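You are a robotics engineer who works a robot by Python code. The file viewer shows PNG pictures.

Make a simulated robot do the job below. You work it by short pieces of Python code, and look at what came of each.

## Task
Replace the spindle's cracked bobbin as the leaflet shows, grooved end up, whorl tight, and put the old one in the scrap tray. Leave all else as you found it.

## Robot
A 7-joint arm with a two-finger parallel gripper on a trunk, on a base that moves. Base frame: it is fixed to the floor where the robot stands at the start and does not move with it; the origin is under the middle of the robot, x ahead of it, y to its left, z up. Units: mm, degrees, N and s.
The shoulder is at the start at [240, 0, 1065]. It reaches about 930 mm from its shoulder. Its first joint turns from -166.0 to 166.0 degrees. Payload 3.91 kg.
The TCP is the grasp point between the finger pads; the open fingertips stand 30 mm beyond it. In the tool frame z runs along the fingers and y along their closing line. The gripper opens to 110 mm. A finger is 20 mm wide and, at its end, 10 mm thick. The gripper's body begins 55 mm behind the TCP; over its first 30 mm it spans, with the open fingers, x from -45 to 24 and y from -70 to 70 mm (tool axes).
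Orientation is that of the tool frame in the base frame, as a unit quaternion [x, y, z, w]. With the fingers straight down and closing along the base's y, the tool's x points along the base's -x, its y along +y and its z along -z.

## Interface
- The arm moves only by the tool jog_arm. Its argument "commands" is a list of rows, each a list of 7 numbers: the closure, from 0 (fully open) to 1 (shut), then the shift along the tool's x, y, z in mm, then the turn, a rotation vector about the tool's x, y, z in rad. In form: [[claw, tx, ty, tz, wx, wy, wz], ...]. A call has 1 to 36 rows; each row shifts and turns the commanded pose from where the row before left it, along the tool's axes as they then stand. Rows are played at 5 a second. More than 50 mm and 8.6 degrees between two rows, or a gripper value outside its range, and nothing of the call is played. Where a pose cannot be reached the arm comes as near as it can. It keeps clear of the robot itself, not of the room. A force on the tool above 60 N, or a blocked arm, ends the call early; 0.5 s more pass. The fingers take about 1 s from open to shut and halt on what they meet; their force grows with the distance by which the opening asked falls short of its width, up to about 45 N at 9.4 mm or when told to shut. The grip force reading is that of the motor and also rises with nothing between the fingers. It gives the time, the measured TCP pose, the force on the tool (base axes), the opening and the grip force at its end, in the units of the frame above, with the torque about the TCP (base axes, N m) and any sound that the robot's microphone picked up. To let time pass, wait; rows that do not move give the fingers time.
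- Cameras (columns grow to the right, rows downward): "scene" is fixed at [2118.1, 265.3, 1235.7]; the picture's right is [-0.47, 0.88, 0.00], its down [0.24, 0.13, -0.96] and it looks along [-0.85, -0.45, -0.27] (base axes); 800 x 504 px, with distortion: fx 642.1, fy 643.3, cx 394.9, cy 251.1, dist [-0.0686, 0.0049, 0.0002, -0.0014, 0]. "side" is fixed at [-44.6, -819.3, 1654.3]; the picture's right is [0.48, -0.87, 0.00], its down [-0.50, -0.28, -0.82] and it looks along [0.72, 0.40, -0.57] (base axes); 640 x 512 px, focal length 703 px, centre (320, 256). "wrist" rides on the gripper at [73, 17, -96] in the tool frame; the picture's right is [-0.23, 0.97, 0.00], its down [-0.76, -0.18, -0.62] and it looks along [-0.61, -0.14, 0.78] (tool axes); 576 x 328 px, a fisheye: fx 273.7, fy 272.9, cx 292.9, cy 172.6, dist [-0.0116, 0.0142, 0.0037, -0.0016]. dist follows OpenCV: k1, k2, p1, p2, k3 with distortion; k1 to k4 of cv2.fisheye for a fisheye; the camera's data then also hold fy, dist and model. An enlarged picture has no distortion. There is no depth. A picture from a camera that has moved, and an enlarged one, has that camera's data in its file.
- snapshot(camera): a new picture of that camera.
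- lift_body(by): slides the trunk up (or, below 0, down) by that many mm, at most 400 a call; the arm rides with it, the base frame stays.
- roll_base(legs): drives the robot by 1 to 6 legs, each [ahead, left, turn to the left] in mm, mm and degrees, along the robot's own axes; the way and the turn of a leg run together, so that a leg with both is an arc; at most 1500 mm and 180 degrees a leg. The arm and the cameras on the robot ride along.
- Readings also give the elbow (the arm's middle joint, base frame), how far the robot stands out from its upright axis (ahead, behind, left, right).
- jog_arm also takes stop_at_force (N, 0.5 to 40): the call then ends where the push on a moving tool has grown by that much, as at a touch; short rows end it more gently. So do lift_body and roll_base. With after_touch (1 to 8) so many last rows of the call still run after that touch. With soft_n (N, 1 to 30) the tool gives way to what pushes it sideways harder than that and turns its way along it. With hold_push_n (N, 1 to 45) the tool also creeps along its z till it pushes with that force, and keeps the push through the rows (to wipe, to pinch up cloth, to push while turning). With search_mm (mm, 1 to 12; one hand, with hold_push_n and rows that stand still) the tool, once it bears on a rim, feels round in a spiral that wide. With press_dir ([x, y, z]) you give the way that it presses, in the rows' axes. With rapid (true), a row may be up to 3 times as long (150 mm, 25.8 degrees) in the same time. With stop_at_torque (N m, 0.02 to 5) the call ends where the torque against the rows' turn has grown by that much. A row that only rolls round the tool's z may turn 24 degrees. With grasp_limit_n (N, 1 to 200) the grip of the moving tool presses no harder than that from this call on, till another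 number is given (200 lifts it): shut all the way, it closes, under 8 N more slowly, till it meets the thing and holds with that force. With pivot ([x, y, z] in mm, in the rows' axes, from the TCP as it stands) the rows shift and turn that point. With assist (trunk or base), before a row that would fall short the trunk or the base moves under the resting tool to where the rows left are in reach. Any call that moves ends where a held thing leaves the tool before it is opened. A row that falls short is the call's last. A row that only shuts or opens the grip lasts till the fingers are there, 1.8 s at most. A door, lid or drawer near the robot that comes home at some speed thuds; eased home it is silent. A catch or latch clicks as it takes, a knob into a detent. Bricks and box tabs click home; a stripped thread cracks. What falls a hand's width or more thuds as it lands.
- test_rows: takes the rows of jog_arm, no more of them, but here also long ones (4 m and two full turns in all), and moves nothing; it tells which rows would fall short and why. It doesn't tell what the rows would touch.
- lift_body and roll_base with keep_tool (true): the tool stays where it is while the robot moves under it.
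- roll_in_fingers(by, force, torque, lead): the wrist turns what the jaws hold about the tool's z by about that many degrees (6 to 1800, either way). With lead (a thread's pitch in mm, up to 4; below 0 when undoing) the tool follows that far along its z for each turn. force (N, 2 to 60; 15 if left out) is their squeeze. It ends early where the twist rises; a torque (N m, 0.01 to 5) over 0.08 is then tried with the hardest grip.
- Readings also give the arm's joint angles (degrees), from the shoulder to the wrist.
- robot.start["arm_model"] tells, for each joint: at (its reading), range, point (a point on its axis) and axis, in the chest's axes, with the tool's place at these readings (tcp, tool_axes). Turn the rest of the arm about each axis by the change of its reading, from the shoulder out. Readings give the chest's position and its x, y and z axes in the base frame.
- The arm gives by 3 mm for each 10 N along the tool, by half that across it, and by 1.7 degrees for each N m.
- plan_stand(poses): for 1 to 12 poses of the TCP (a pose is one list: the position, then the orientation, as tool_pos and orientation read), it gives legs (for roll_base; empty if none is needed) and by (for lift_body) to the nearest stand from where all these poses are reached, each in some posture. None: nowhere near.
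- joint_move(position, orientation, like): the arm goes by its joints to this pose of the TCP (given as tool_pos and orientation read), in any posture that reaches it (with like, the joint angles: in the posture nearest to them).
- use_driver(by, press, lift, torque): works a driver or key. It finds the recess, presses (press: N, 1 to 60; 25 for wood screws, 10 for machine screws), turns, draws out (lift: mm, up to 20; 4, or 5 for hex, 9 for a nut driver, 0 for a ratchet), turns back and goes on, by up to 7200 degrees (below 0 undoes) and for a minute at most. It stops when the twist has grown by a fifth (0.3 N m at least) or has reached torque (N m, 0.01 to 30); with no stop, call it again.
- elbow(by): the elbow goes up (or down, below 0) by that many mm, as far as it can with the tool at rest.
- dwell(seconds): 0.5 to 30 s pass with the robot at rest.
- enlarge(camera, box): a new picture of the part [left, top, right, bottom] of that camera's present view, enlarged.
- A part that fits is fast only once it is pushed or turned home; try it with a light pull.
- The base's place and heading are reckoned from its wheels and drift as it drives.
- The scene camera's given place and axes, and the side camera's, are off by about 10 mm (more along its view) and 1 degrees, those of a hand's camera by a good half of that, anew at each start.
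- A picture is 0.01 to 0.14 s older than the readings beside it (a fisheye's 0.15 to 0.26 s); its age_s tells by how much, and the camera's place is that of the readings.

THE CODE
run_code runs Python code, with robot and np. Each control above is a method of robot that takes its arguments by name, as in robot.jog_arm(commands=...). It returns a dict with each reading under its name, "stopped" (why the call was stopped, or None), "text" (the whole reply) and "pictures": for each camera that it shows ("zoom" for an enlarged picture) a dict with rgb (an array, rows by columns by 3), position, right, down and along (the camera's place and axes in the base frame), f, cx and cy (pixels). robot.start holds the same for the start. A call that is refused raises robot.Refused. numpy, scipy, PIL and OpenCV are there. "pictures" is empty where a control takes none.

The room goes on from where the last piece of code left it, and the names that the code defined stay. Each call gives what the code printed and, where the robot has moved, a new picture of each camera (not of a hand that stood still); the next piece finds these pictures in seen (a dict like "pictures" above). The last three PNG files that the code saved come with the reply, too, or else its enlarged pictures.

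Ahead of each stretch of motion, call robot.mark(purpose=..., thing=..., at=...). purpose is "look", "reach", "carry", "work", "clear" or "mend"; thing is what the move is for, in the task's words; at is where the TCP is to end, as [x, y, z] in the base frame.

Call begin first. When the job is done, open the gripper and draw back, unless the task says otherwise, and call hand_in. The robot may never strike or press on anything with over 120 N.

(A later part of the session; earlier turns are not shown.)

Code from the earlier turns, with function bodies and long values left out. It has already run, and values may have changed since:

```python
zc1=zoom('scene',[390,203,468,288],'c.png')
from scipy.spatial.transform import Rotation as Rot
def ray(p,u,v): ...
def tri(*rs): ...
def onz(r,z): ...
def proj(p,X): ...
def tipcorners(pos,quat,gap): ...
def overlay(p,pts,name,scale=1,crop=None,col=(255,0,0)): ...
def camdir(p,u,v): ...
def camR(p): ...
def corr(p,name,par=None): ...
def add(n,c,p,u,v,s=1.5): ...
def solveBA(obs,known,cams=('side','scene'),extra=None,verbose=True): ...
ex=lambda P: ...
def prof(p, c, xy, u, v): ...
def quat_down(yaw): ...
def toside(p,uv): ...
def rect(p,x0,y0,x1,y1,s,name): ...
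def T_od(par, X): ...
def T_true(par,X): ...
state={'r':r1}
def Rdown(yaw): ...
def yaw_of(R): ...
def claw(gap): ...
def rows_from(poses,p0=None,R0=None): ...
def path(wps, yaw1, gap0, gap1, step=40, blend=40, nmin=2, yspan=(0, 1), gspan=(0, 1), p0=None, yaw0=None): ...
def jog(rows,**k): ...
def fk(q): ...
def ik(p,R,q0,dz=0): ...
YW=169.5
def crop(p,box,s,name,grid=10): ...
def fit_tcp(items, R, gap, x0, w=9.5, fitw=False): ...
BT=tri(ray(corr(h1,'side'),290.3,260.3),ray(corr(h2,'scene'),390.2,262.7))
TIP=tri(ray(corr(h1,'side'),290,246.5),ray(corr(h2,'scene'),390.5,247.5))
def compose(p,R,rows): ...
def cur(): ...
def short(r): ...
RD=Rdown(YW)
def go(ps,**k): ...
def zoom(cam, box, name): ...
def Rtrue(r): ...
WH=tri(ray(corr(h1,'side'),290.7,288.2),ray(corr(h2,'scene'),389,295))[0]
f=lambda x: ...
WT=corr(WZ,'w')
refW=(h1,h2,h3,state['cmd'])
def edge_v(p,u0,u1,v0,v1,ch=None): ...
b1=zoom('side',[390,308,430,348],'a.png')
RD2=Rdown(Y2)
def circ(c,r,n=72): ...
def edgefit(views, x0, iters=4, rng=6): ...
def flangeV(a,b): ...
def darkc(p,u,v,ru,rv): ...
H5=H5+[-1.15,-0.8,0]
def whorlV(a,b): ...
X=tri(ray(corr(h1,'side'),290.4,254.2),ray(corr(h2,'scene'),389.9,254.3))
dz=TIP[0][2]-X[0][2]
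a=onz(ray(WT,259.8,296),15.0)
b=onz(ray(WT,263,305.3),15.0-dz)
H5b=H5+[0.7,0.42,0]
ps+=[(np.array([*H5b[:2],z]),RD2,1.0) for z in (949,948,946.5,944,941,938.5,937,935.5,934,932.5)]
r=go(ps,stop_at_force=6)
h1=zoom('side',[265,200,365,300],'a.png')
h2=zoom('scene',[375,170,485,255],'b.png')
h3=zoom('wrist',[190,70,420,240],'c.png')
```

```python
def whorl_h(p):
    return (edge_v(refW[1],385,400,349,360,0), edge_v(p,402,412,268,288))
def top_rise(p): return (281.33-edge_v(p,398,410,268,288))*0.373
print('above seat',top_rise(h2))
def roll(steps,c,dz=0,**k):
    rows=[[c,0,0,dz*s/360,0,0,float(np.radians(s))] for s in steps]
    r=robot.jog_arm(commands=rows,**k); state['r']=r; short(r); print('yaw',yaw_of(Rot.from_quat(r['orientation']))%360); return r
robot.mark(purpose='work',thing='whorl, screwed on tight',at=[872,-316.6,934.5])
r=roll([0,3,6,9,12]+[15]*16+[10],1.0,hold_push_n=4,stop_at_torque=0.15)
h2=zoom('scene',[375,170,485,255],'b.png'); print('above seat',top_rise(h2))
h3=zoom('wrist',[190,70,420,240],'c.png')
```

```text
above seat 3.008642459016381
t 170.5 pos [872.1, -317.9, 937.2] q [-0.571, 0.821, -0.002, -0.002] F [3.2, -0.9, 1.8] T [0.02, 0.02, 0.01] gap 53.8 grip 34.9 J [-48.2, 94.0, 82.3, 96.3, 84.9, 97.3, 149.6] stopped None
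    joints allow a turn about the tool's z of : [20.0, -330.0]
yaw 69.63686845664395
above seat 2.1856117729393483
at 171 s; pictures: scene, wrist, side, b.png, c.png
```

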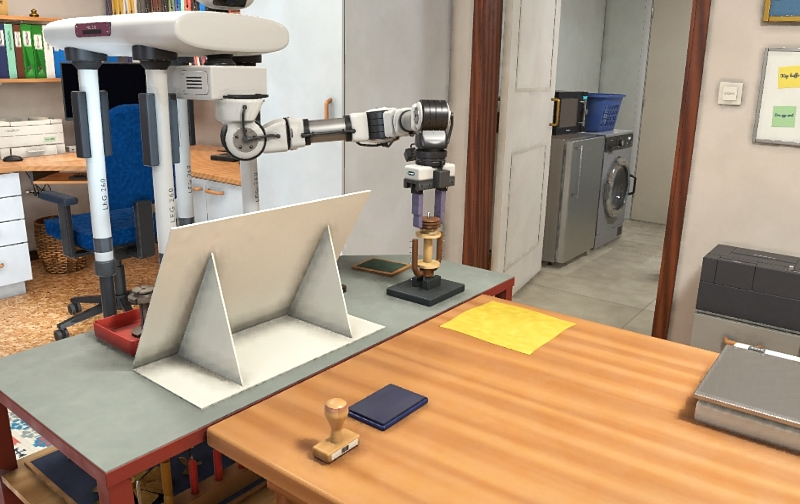

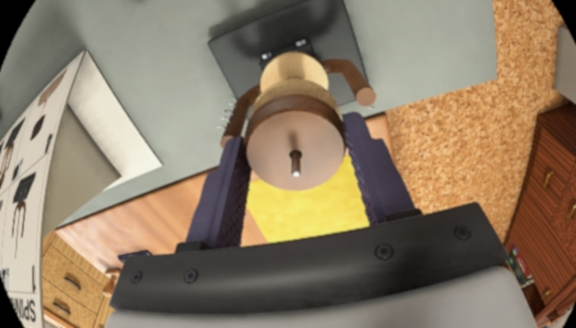

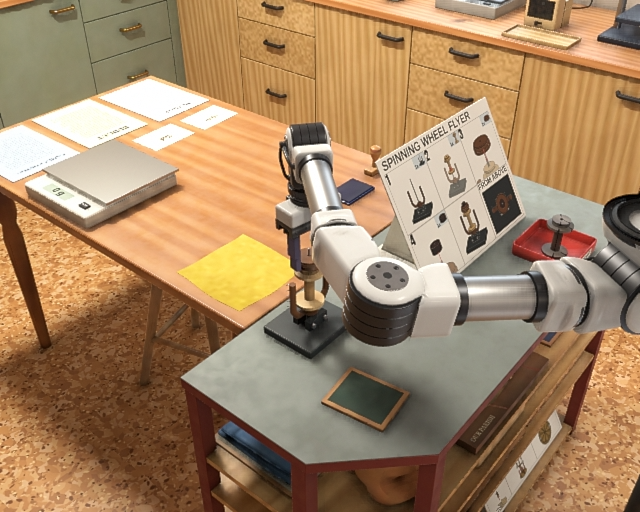

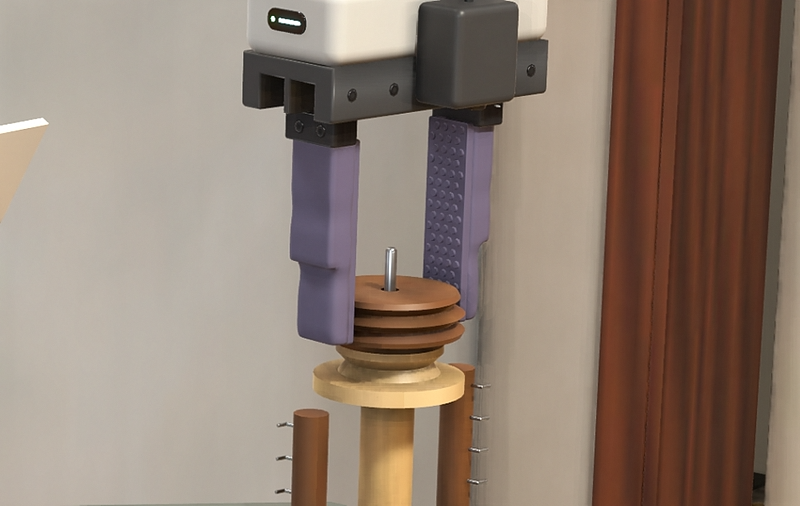

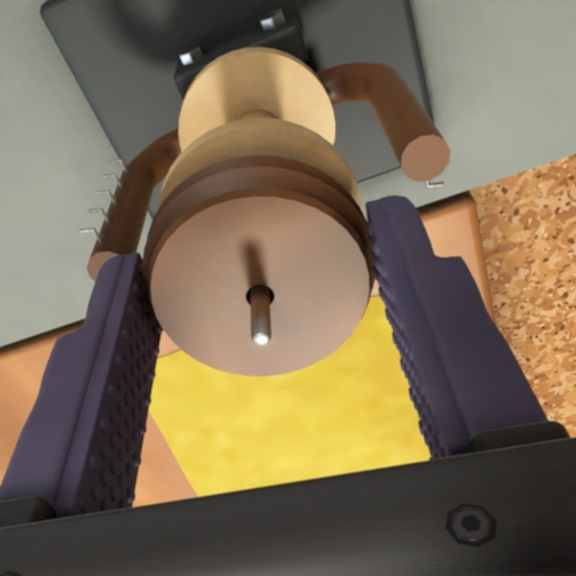

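```python
def regrip(back,dworld=(0,0,0)):
    R=Rot.from_quat(state['r']['orientation']); t=R.inv().apply(dworld); c=claw(68)
    rows=[[c,0,0,0,0,0,0],[c,*map(float,t),0,0,-np.radians(8)]]
    n=int(np.ceil((back-8-10)/23.5)); rows+=[[c,0,0,0,0,0,-np.radians((back-18)/n)]]*n+[[c,0,0,0,0,0,-np.radians(10)],[1.0,0,0,0,0,0,0]]
    r=robot.jog_arm(commands=rows); state['r']=r; short(r); return r
r=regrip(300,(0.35,0,-2.5))
assert not r['stopped']
r=roll([8,16]+[22]*12+[12],1.0,hold_push_n=3,stop_at_torque=0.15)
h2=zoom('scene',[375,170,485,255],'a.png'); print('above seat',top_rise(h2))
assert not r['stopped']
r=regrip(300)
assert not r['stopped']
r=roll([8,16]+[22]*12+[12],1.0,hold_push_n=3,stop_at_torque=0.15)
h2=zoom('scene',[375,170,485,255],'b.png'); print('above seat',top_rise(h2))
```

```text
t 175.8 pos [871.9, -318.8, 933.1] q [-0.084, 0.997, 0.0, 0.0] F [1.2, -3.7, 0.6] T [-0.02, 0.0, -0.02] gap 53.8 grip 33.5 J [-48.7, 107.5, 94.8, 96.5, 73.0, 83.5, -147.8] stopped None
    joints allow a turn about the tool's z of : [320.0, -30.0]
t 179.5 pos [872.1, -318.4, 932.5] q [-0.568, 0.823, 0.0, 0.0] F [0.6, -2.8, 2.7] T [0.01, -0.03, 0.03] gap 53.8 grip 33.2 J [-48.4, 94.7, 83.4, 96.6, 84.6, 96.0, 150.0] stopped None
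    joints allow a turn about the tool's z of : [20.0, -330.0]
yaw 69.22361273582621
above seat 1.45127599717113
t 184.2 pos [872.8, -318.1, 931.9] q [-0.085, 0.996, -0.002, 0.002] F [-0.4, -3.9, -1.0] T [0.0, 0.0, 0.0] gap 53.8 grip 32.6 J [-48.2, 110.0, 97.2, 96.2, 70.4, 81.2, -147.0] stopped None
    joints allow a turn about the tool's z of : [320.0, -30.0]
t 187.9 pos [872.7, -316.9, 932.1] q [-0.572, 0.82, -0.001, 0.0] F [2.0, -3.4, 2.0] T [-0.06, -0.03, 0.06] gap 53.8 grip 33.0 J [-48.4, 95.3, 84.0, 96.4, 83.9, 95.3, 149.7] stopped None
    joints allow a turn about the tool's z of : [20.0, -330.0]
yaw 69.7963009148487
above seat 0.6120224324324357
at 188 s; pictures: scene, wrist, side, a.png, b.png
```

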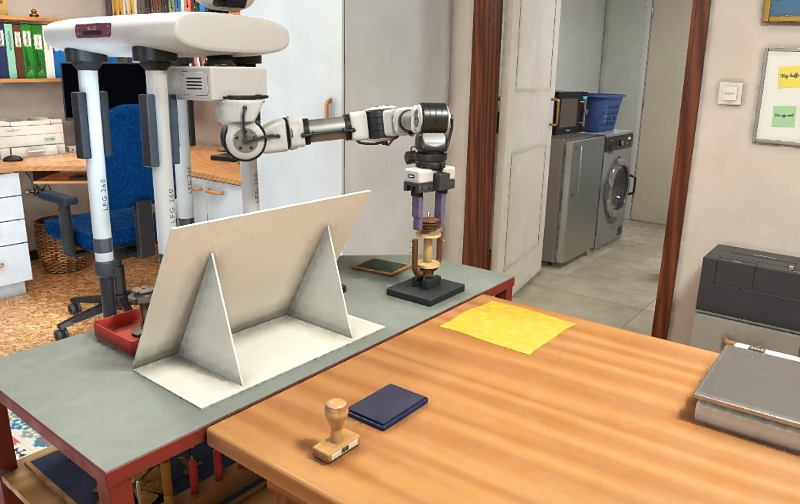

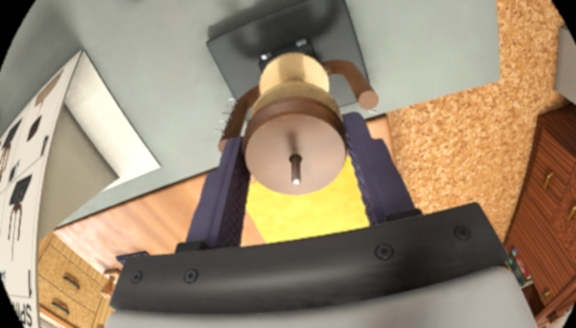

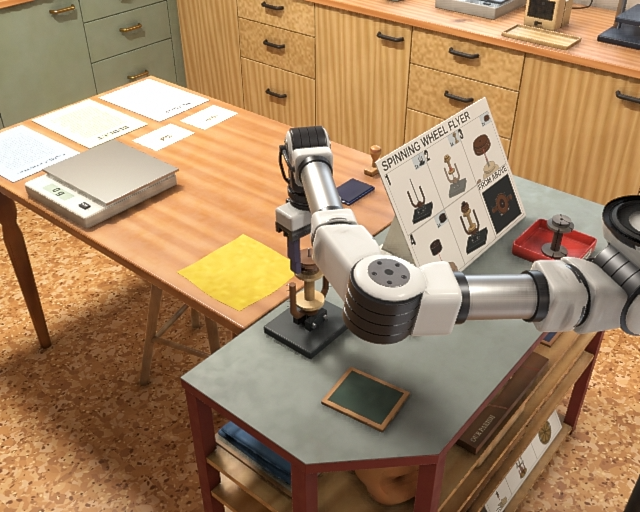

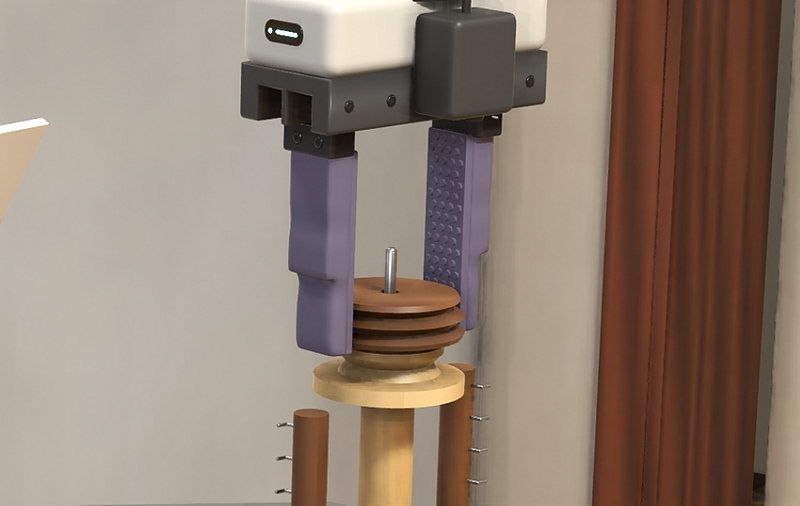

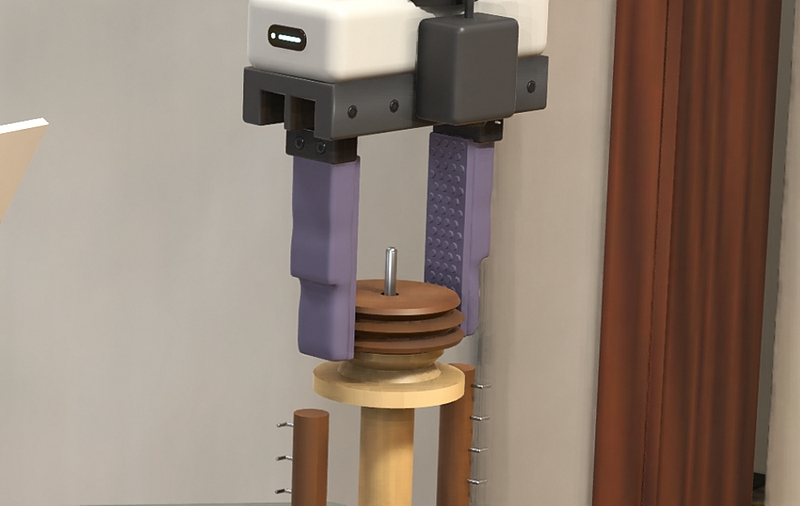

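```python
r=regrip(300,(0.1,-0.5,0))
assert not r['stopped']
r=roll([8,16,22,22,22,20,14,10,6]+[4]*22,1.0,hold_push_n=3,stop_at_torque=0.2)
h2=zoom('scene',[375,170,485,255],'b.png'); print('above seat',top_rise(h2), edge_v(h2,385,400,349,360,2))
h1=zoom('side',[255,235,365,365],'a.png')
```

```text
t 192.9 pos [873.3, -316.4, 930.8] q [-0.084, 0.996, -0.001, 0.001] F [0.6, -2.3, -0.2] T [-0.01, -0.03, 0.01] gap 53.8 grip 33.5 J [-47.9, 111.8, 99.3, 96.4, 68.9, 79.0, -146.3] stopped None
    joints allow a turn about the tool's z of : [320.0, -30.0]
t 198.6 pos [872.8, -316.5, 930.3] q [1.0, -0.019, -0.001, 0.0] F [-0.7, 0.3, 0.2] T [0.03, -0.04, -0.24] gap 53.8 grip 33.5 J [-48.8, 99.6, 88.2, 96.7, 80.4, 90.7, 42.0] stopped stopped in row 23: the torque grew by the amount asked; the commanded pose is now the measured one
    joints allow a turn about the tool's z of : [130.0, -220.0]
    stopped in row 23 : the torque grew by the amount asked; the commanded pose is now the measured one
yaw 177.82302449193696
above seat -0.022584129353236393 350.0646879756469
at 199 s; pictures: scene, wrist, side, b.png, a.png
```

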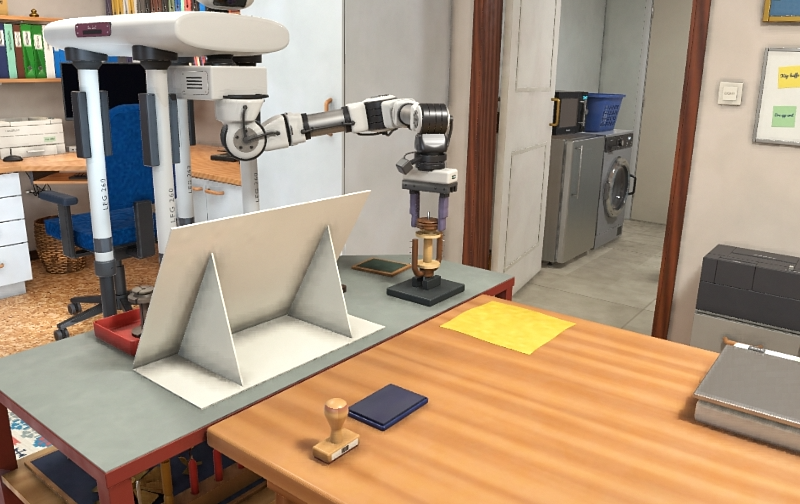

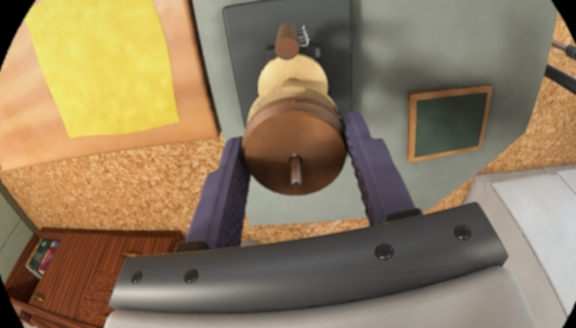

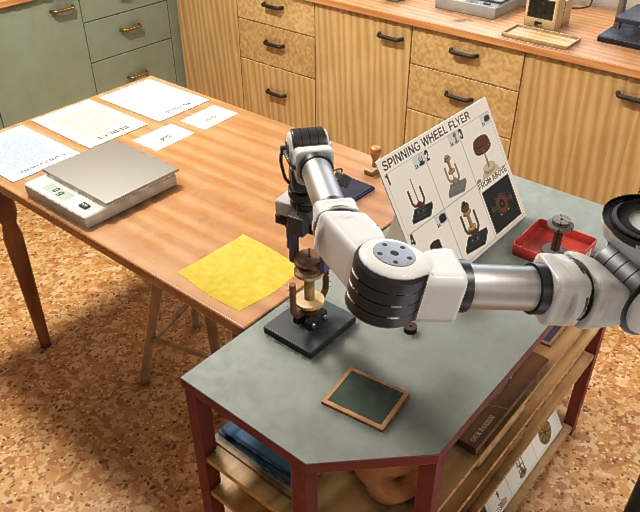

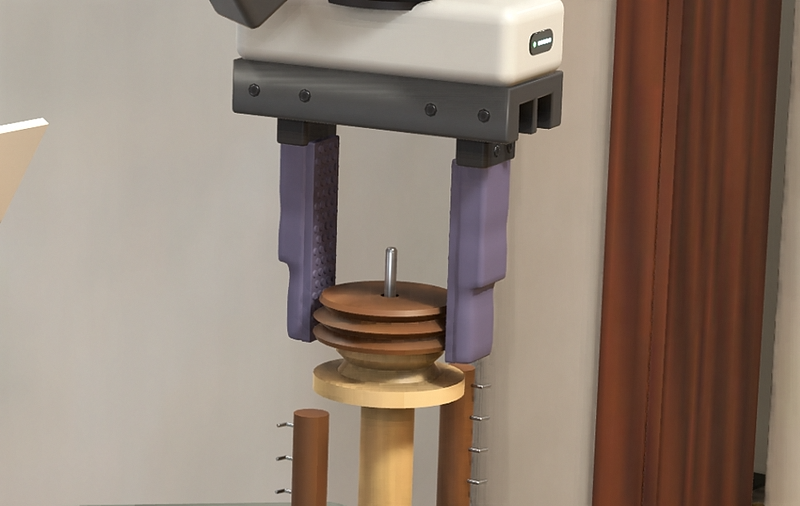

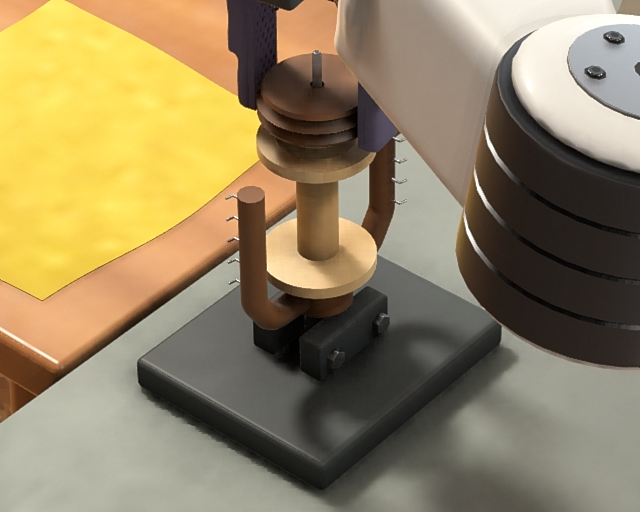

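```python
r=roll([1]*8+[0,0],1.0,stop_at_torque=0.75)
```

```text
t 200.6 pos [872.9, -316.5, 930.3] q [0.997, -0.081, -0.002, -0.001] F [-2.9, -2.2, 0.1] T [0.0, -0.03, 0.26] gap 53.8 grip 33.2 J [-48.7, 99.3, 87.9, 96.6, 80.7, 91.0, 49.0] stopped None
    mean force : [-2.23, -2.01, 0.45]
    joints allow a turn about the tool's z of : [120.0, -230.0]
yaw 170.71035847239386
at 201 s; pictures: scene, wrist, side
```

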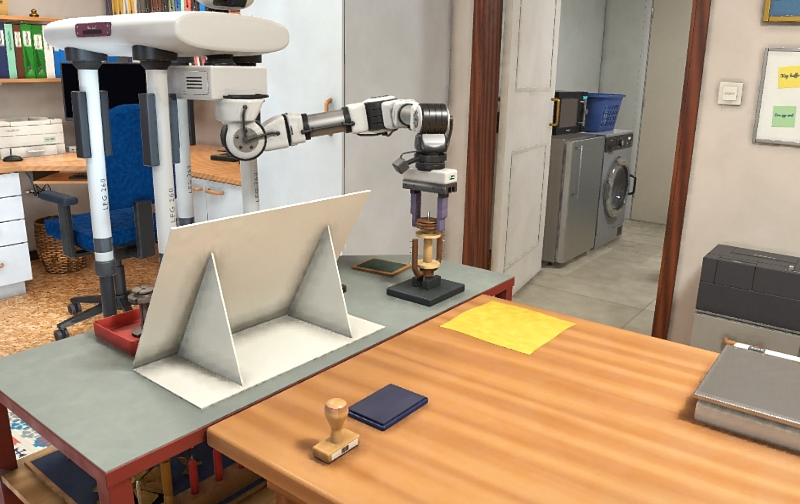

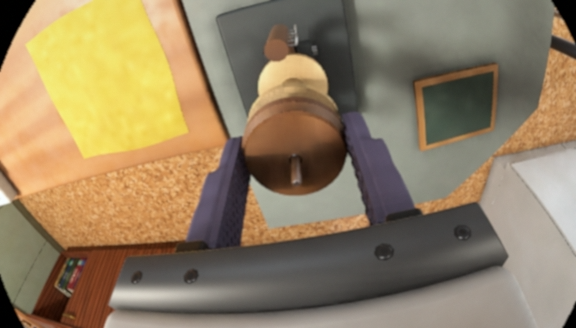

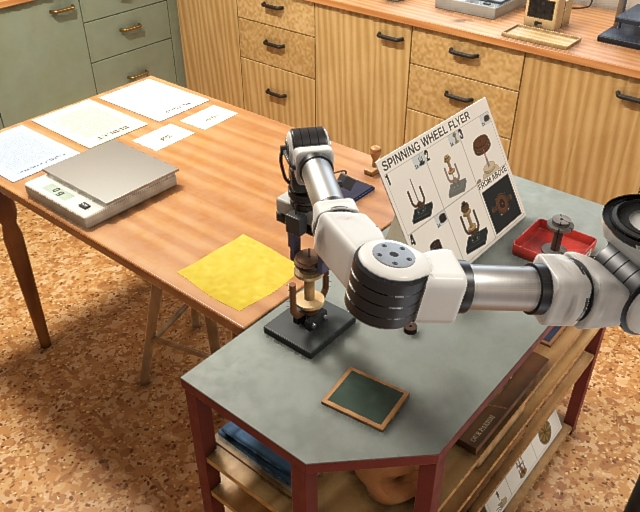

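```python
r=roll([0.6]*10+[0,0],1.0,stop_at_torque=0.2)
h2=zoom('scene',[375,170,485,255],'b.png'); print('above seat',top_rise(h2))
h1=zoom('side',[255,235,365,365],'a.png')
```

```text
t 202.3 pos [872.7, -318.0, 930.2] q [0.995, -0.101, -0.001, -0.001] F [-0.4, -1.1, 0.2] T [-0.02, 0.02, -0.05] gap 53.8 grip 32.8 J [-48.8, 99.2, 87.8, 96.7, 80.8, 91.1, 51.4] stopped stopped in row 7: the torque grew by the amount asked; the commanded pose is now the measured one
    joints allow a turn about the tool's z of : [120.0, -230.0]
    stopped in row 7 : the torque grew by the amount asked; the commanded pose is now the measured one
yaw 168.40768646196506
above seat 0.011791612903215083
at 202 s; pictures: scene, wrist, side, b.png, a.png
```

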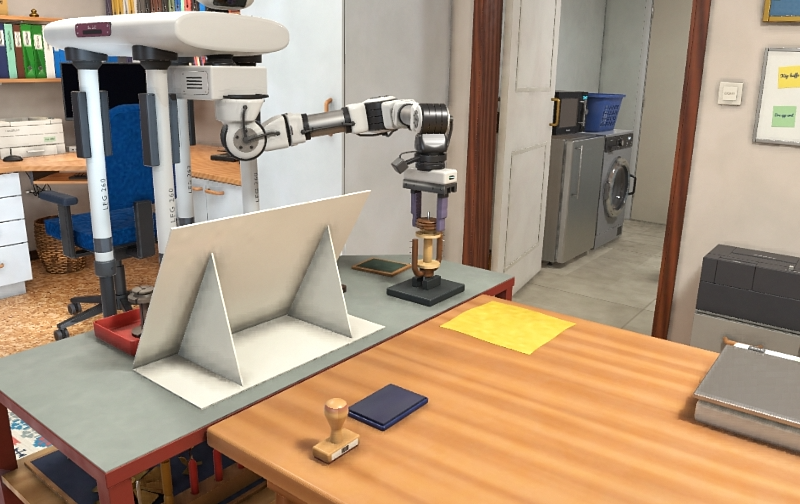

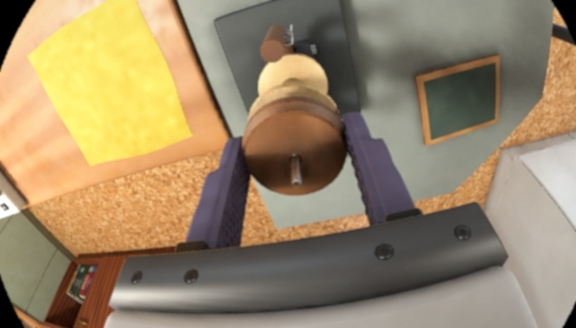

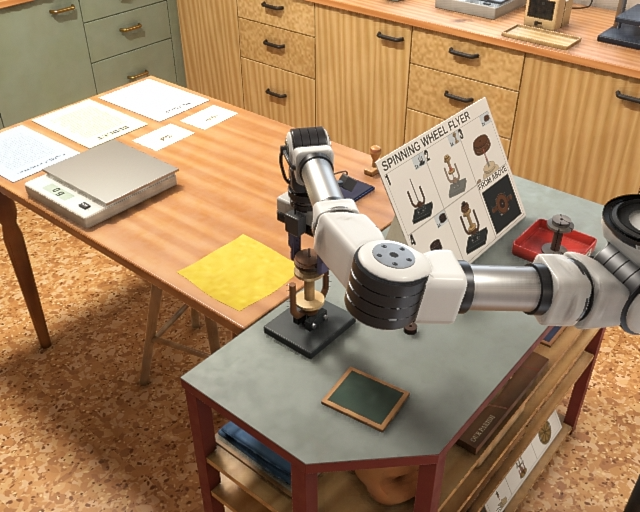

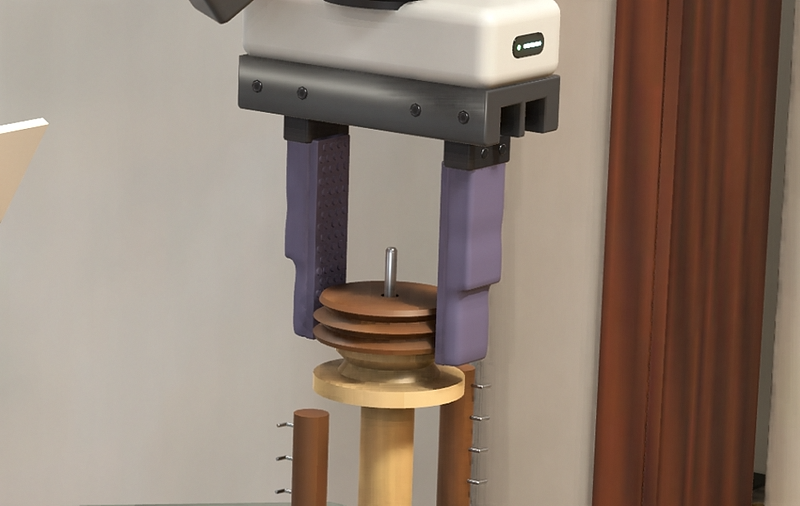

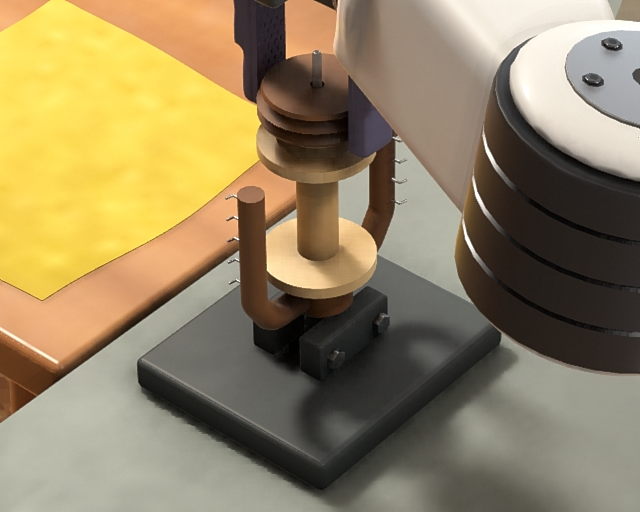

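```python
BP=onz(ray(corr(b1,'side'),327.5,230.5),762); print(BP)
state['cmd']=(np.array([872.8,-317.2,930.3]),Rot.from_quat(r['orientation'])); p0,R0=cur()
G6=np.array([BP[0]+21.3+0.0096*(-303.4-BP[1]),BP[1]-13.5+0.0096*(BP[0]-851),783.0]); print(G6)
robot.mark(purpose='clear',thing='whorl',at=[p0[0],p0[1],985])
r=go([(p0,R0,claw(72))])
robot.mark(purpose='reach',thing='bearing',at=list(G6))
ps=path([[p0[0],p0[1],992],[905,-410,985],[G6[0],G6[1],900],[G6[0],G6[1],804]],YW,72,46,blend=[18,50,60],step=35,gspan=(0.25,0.7))
ps+=[(G6+[0,0,z],RD,claw(46)) for z in (11,5,1.5,0,0)]
r=go(ps); r12=r
h3=zoom('wrist',[190,70,420,240],'c.png')
h2=zoom('scene',[320,250,380,310],'b.png')
print(proj(WT,[0,0,21]))
```

```text
[ 936.91 -475.56  762.  ]
[ 959.87 -488.24  783.  ]
t 202.8 pos [872.8, -318.0, 930.2] q [0.995, -0.101, -0.001, -0.001] F [0.0, 0.8, -0.5] T [-0.02, 0.03, 0.0] gap 71.9 grip 0.1 J [-48.7, 99.2, 87.8, 96.7, 80.8, 91.1, 51.5] stopped None
    mean force : [-0.36, 0.5, -0.11]
    joints allow a turn about the tool's z of : [120.0, -230.0]
t 206.4 pos [961.0, -487.1, 782.8] q [0.996, -0.093, 0.0, 0.002] F [-0.4, 0.8, 0.3] T [-0.03, 0.0, -0.01] gap 46.0 grip 0.1 J [-47.6, 93.2, 104.5, 127.7, 96.2, 76.7, 18.1] stopped None
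    joints allow a turn about the tool's z of : [150.0, -190.0]
[[258.75 280.97]]
at 206 s; pictures: scene, wrist, side, c.png, b.png
```

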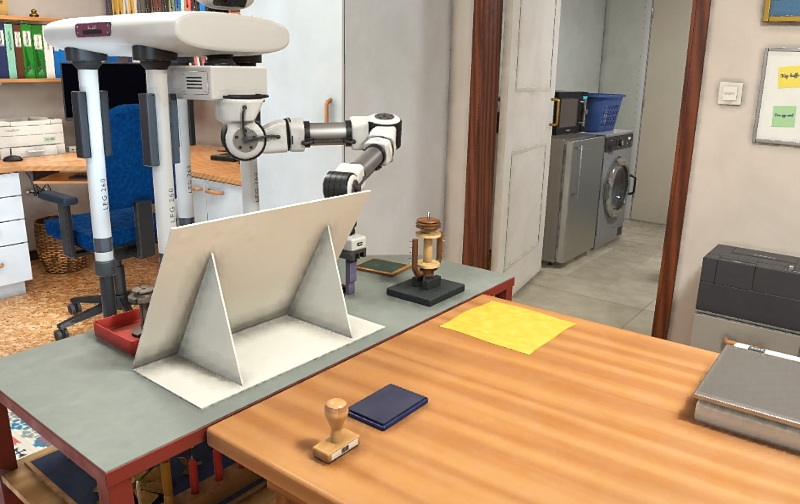

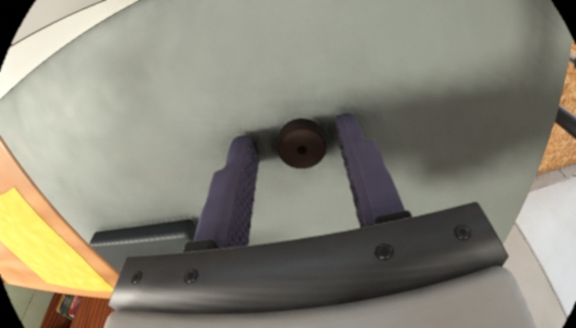

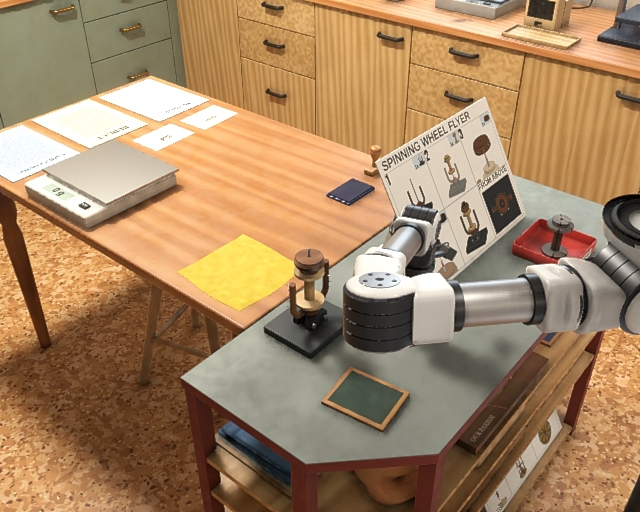

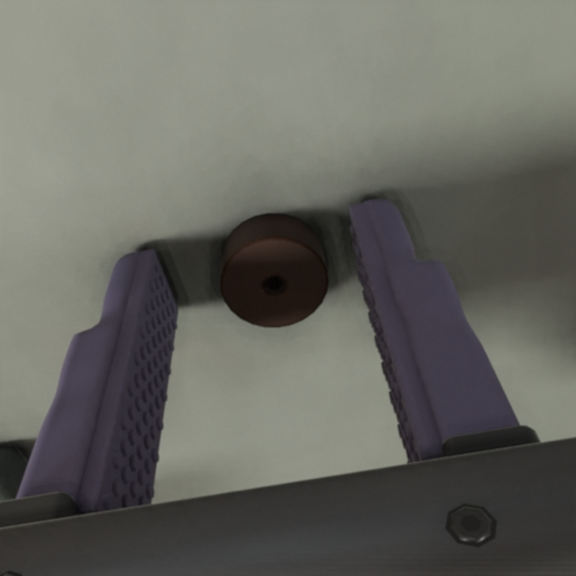

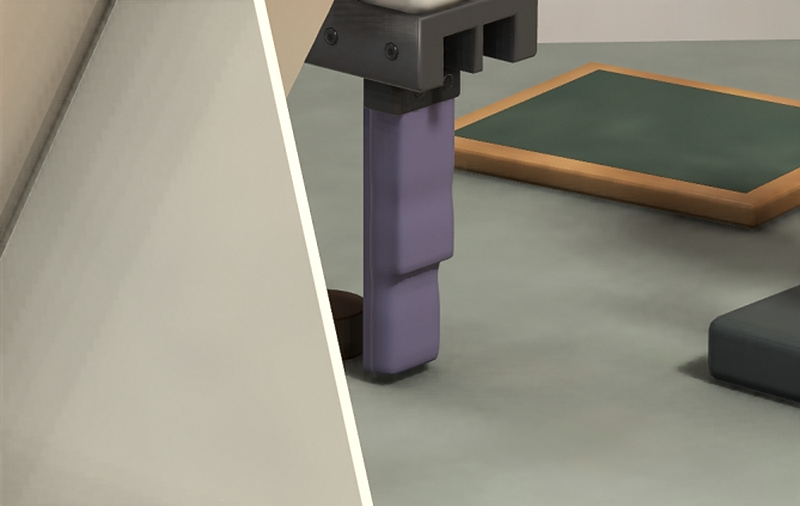

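```python
d=onz(ray(WT,274,285),20.8); print(d)
G6=G6+RD.apply([d[0],d[1],0])+[0,0,-2.2]
r=go([(G6+[0,0,1],RD,claw(42)),(G6,RD,claw(37)),(G6,RD,1.0)],grasp_limit_n=34)
hg=zoom('wrist',[190,70,420,240],'a.png')
assert 21<r['finger_gap']<28 and not r['stopped']
H6=np.array([872.6,-317.2,973.])
robot.mark(purpose='carry',thing='bearing, onto the spindle',at=[872.6,-317.2,950])
ps=[(G6+[0,0,z],RD,1.0) for z in (3,10)]
ps+=path([[G6[0],G6[1],880],[905,-400,985],[H6[0],H6[1],986],[H6[0],H6[1],977]],YW,0,0,blend=[60,50,10],step=25,p0=ps[-1][0],yaw0=YW)
ps+=[(H6+[0,0,1],RD,1.0),(H6,RD,1.0),(H6,RD,1.0)]
r=go(ps); r13=r
h1=zoom('side',[265,200,365,300],'a.png')
h2=zoom('scene',[375,170,485,255],'b.png')
h3=zoom('wrist',[190,70,420,240],'c.png')
```

```text
[-1.83  3.26 20.8 ]
t 208.0 pos [956.4, -491.9, 780.1] q [0.996, -0.093, 0.001, 0.001] F [-0.6, 0.7, -0.6] T [0.01, 0.01, -0.03] gap 23.2 grip 30.8 J [-48.4, 93.2, 104.9, 128.6, 96.8, 76.4, 18.0] stopped None
    joints allow a turn about the tool's z of : [150.0, -190.0]
t 212.0 pos [872.6, -317.3, 972.4] q [0.996, -0.093, 0.001, 0.001] F [0.0, 0.7, -0.3] T [-0.01, 0.0, -0.03] gap 23.2 grip 30.3 J [-48.4, 103.4, 85.3, 94.5, 76.2, 93.6, 51.6] stopped None
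    joints allow a turn about the tool's z of : [120.0, -230.0]
at 212 s; pictures: scene, wrist, side, a.png, b.png, c.png
```

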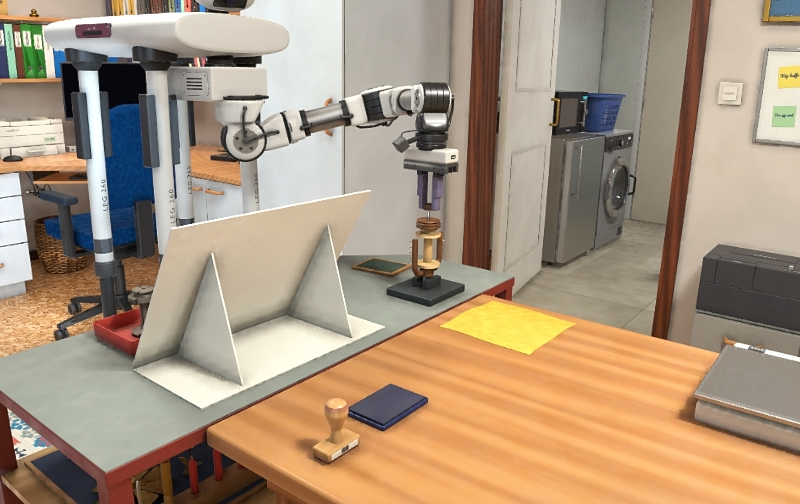

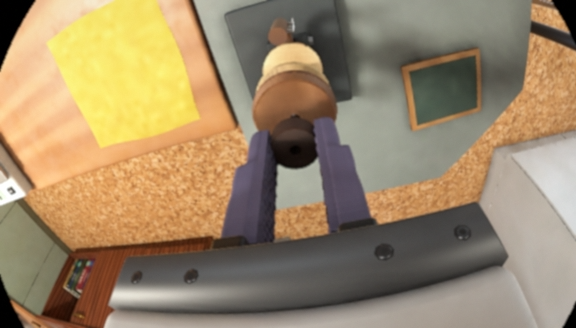

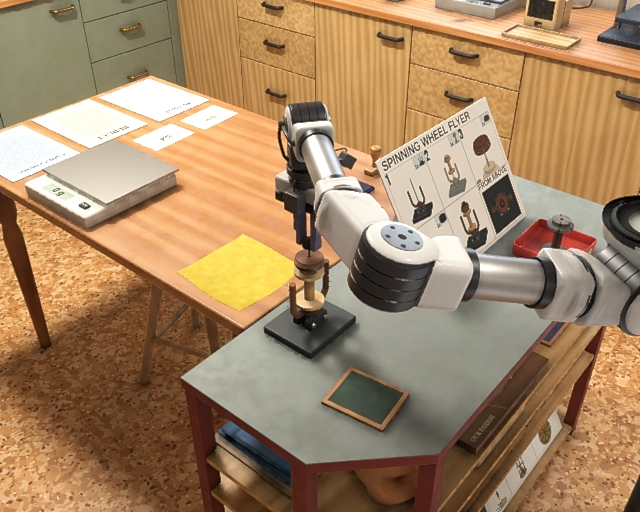

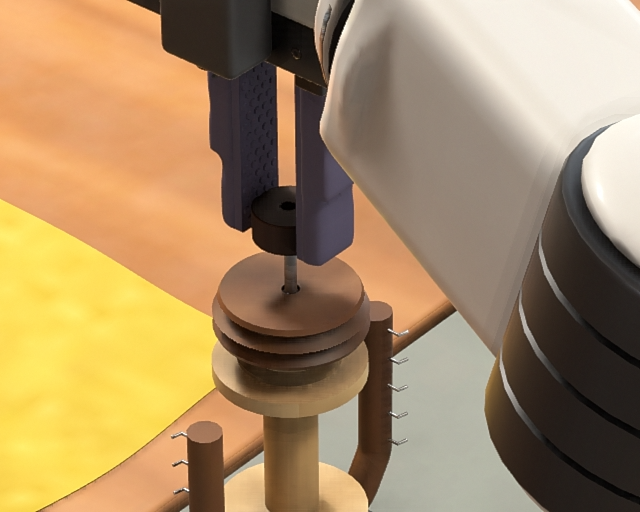

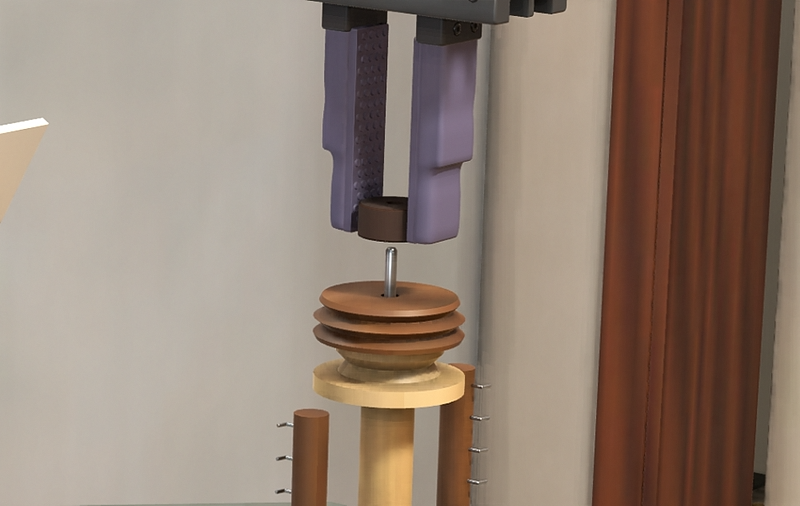

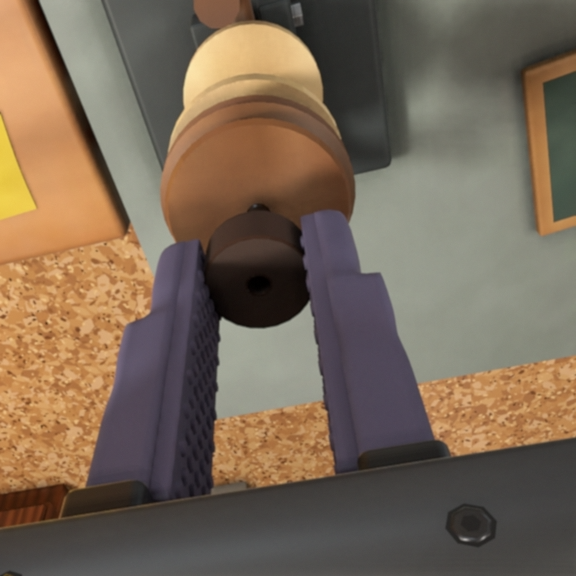

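```python
def bright(p):
    q=dict(p); q['rgb']=(255*(p['rgb']/255.)**0.55).astype(np.uint8); return q
crop(bright(h1),(240,175,320,275),10,'a.png',5); crop(bright(h2),(345,185,435,265),10,'b.png',5)
```

```text
at 212 s; pictures: a.png, b.png
```

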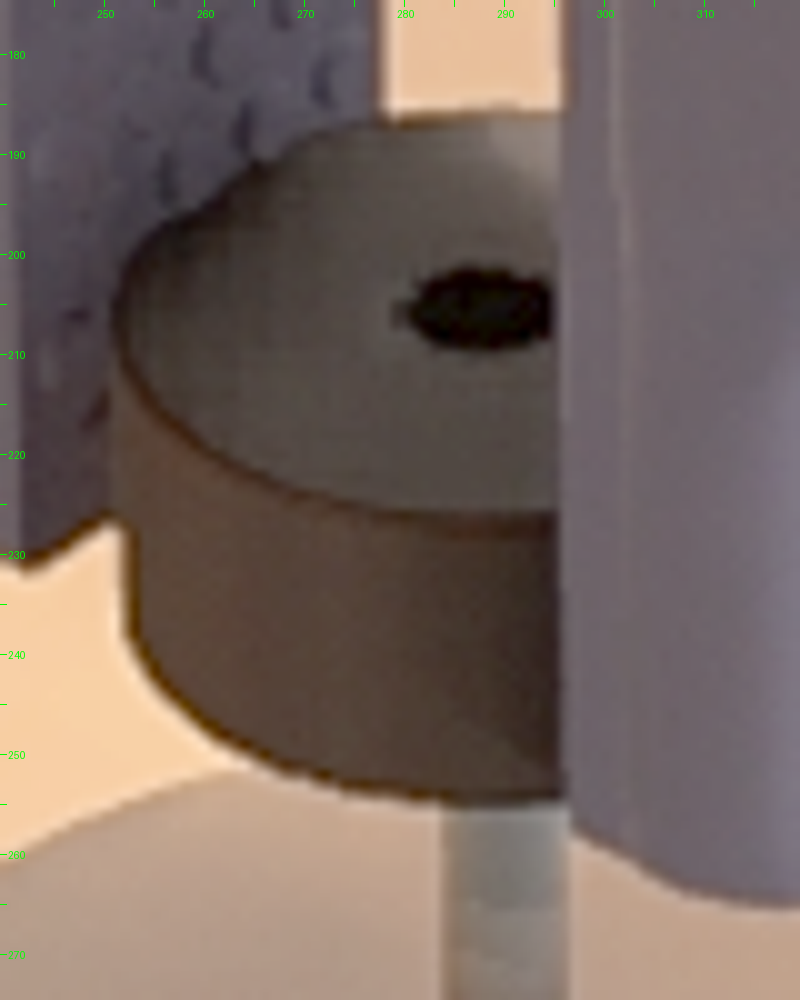

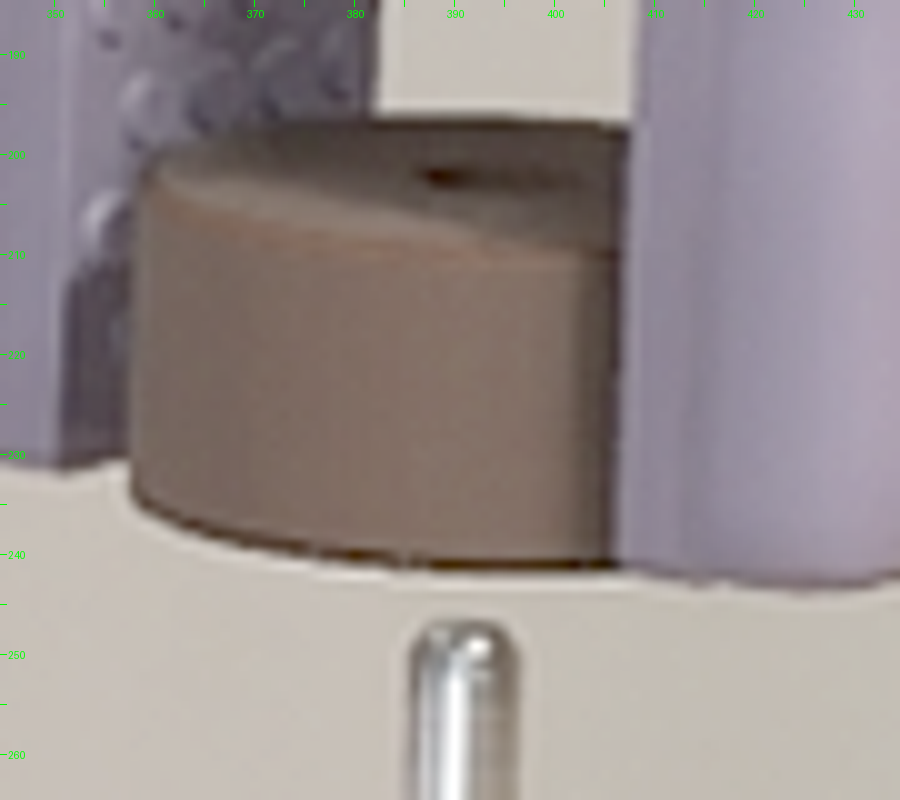

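```python
X=tri(ray(corr(h1,'side'),287.7,205.5),ray(corr(h2,'scene'),393.9,202.7)); print(X,X[0]-BT[0])
e=X[0]-BT[0]; assert np.hypot(e[0],e[1])<2.5
H6b=H6-0.85*np.array([e[0],e[1],0]); zf=H6[2]-e[2]; print(H6b,zf)
zs=[972.5,971,969,967,964,959,954,zf+1.5,zf,zf-1.2,zf-2.4,zf-3.6]
r=go([(np.array([H6b[0],H6b[1],z]),RD,1.0) for z in zs],stop_at_force=4)
h1=zoom('side',[265,200,365,300],'a.png')
h2=zoom('scene',[375,170,485,255],'b.png')
h3=zoom('wrist',[190,70,420,240],'c.png')
```

```text
(array([ 851.26, -302.5 ,  953.66]), [0.1, 0.1]) [ 0.31  0.93 22.48]
[ 872.33 -317.99  973.  ] 950.52279427552
t 214.8 pos [871.2, -318.3, 950.9] q [0.996, -0.093, 0.001, 0.001] F [0.3, 1.0, -0.3] T [0.0, 0.01, 0.03] gap 23.2 grip 30.2 J [-48.7, 101.8, 87.0, 95.8, 77.9, 91.9, 51.1] stopped stopped in row 11: the force on the tool changed by as much as was asked; the commanded pose now lies on the row's line, as far along as the tool got
    joints allow a turn about the tool's z of : [120.0, -230.0]
    stopped in row 11 : the force on the tool changed by as much as was asked; the commanded pose now lies on the row's line, as far along as the tool got
at 215 s; pictures: scene, wrist, side, a.png, b.png, c.png
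```

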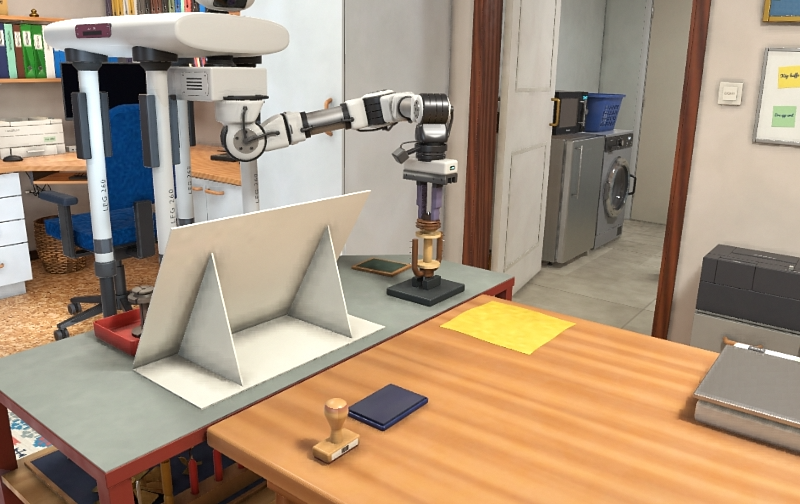

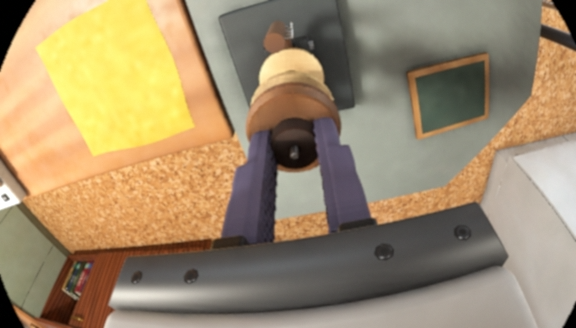

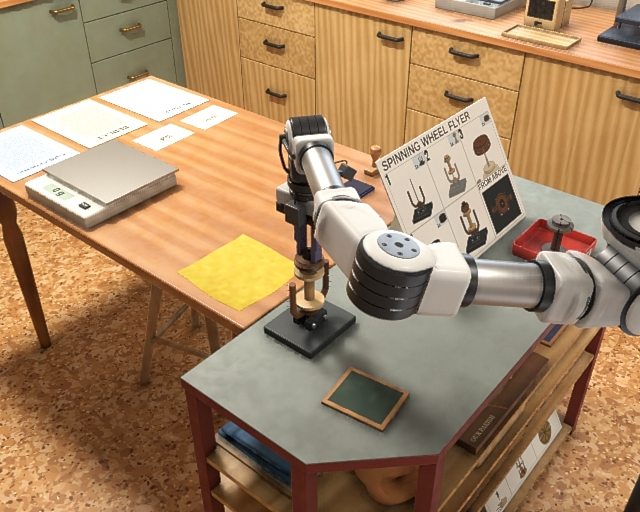

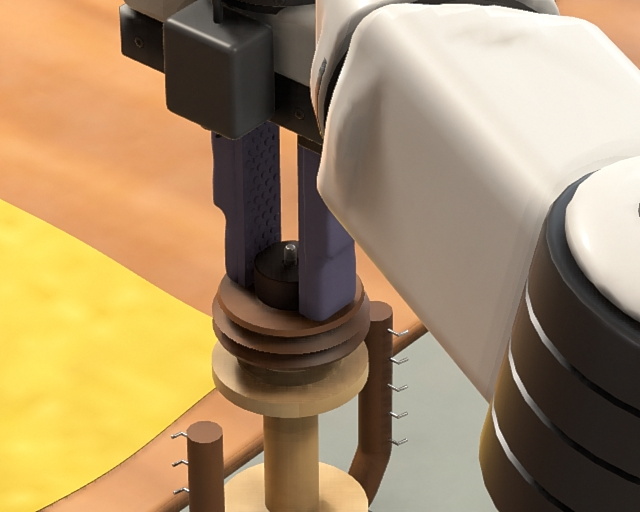

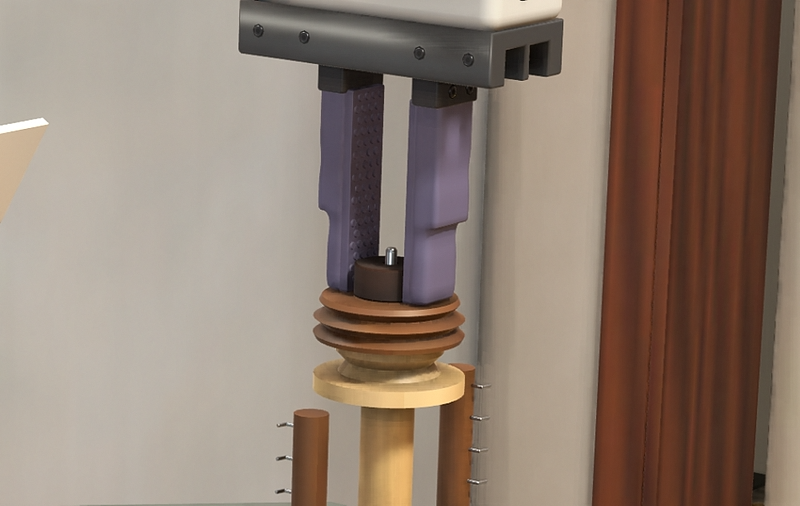

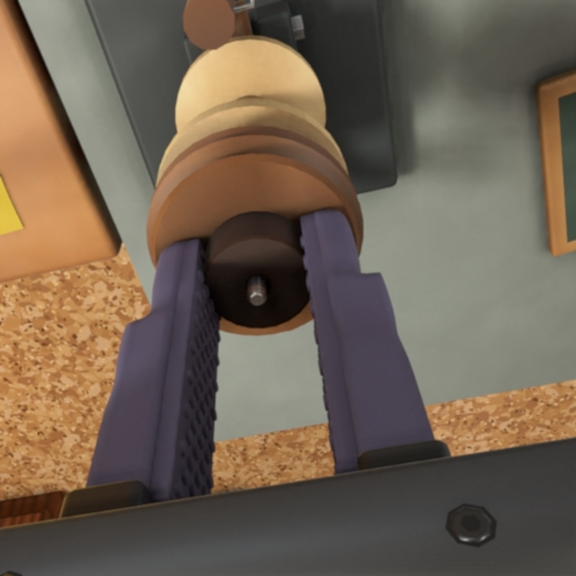

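```python
state['cmd']=(np.array([H6b[0],H6b[1],950.5]),RD); p0,_=cur()
END=np.array([925.,-500,1035])
robot.mark(purpose='clear',thing='bearing and spindle',at=list(END))
r=go([(p0,RD,claw(48))])
r=go(path([[p0[0],p0[1],1015],END],YW,48,110,blend=35,step=30,gspan=(0.15,0.9)))
f2=zoom('scene',[390,203,468,288],'a.png')
f1=zoom('side',[255,235,365,365],'b.png')
f3=zoom('side',[500,190,620,290],'c.png')
def ev(p,u0,u1,v0,v1):
    s=p['rgb'][v0:v1,u0:u1].astype(float).mean((1,2)); g=np.abs(np.diff(s)); i=g.argmax(); k=np.arange(max(i-2,0),min(i+3,len(g))); return v0+.5+(g[k]*k).sum()/g[k].sum()
for p in (zc1,f2): print('bearing top',ev(p,378,388,52,68),ev(p,406,416,52,68),'whorl top',ev(p,340,350,82,100),ev(p,440,450,82,100))
```

```text
t 215.8 pos [871.0, -319.3, 951.4] q [0.996, -0.093, 0.001, 0.001] F [-0.4, 0.5, 0.1] T [0.0, 0.01, 0.01] gap 48.2 grip 0.0 J [-49.0, 101.9, 86.9, 96.1, 77.8, 91.8, 51.0] stopped None
    mean force : [0.25, 1.25, 0.09]
    joints allow a turn about the tool's z of : [120.0, -230.0]
t 218.3 pos [925.6, -501.2, 1033.0] q [0.996, -0.093, -0.001, -0.003] F [-0.7, 0.1, -0.7] T [0.01, 0.02, 0.01] gap 109.5 grip 0.1 J [-59.0, 110.5, 69.6, 125.6, 61.9, 93.5, 27.3] stopped None
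    joints allow a turn about the tool's z of : [150.0, -200.0]
bearing top 58.86350777934936 59.9194729136164 whorl top 87.44658553076403 89.44186046511628
bearing top 58.759721416134646 59.66881720430108 whorl top 87.39691991786448 89.43881453154876
at 218 s; pictures: scene, wrist, side, a.png, b.png, c.png
```

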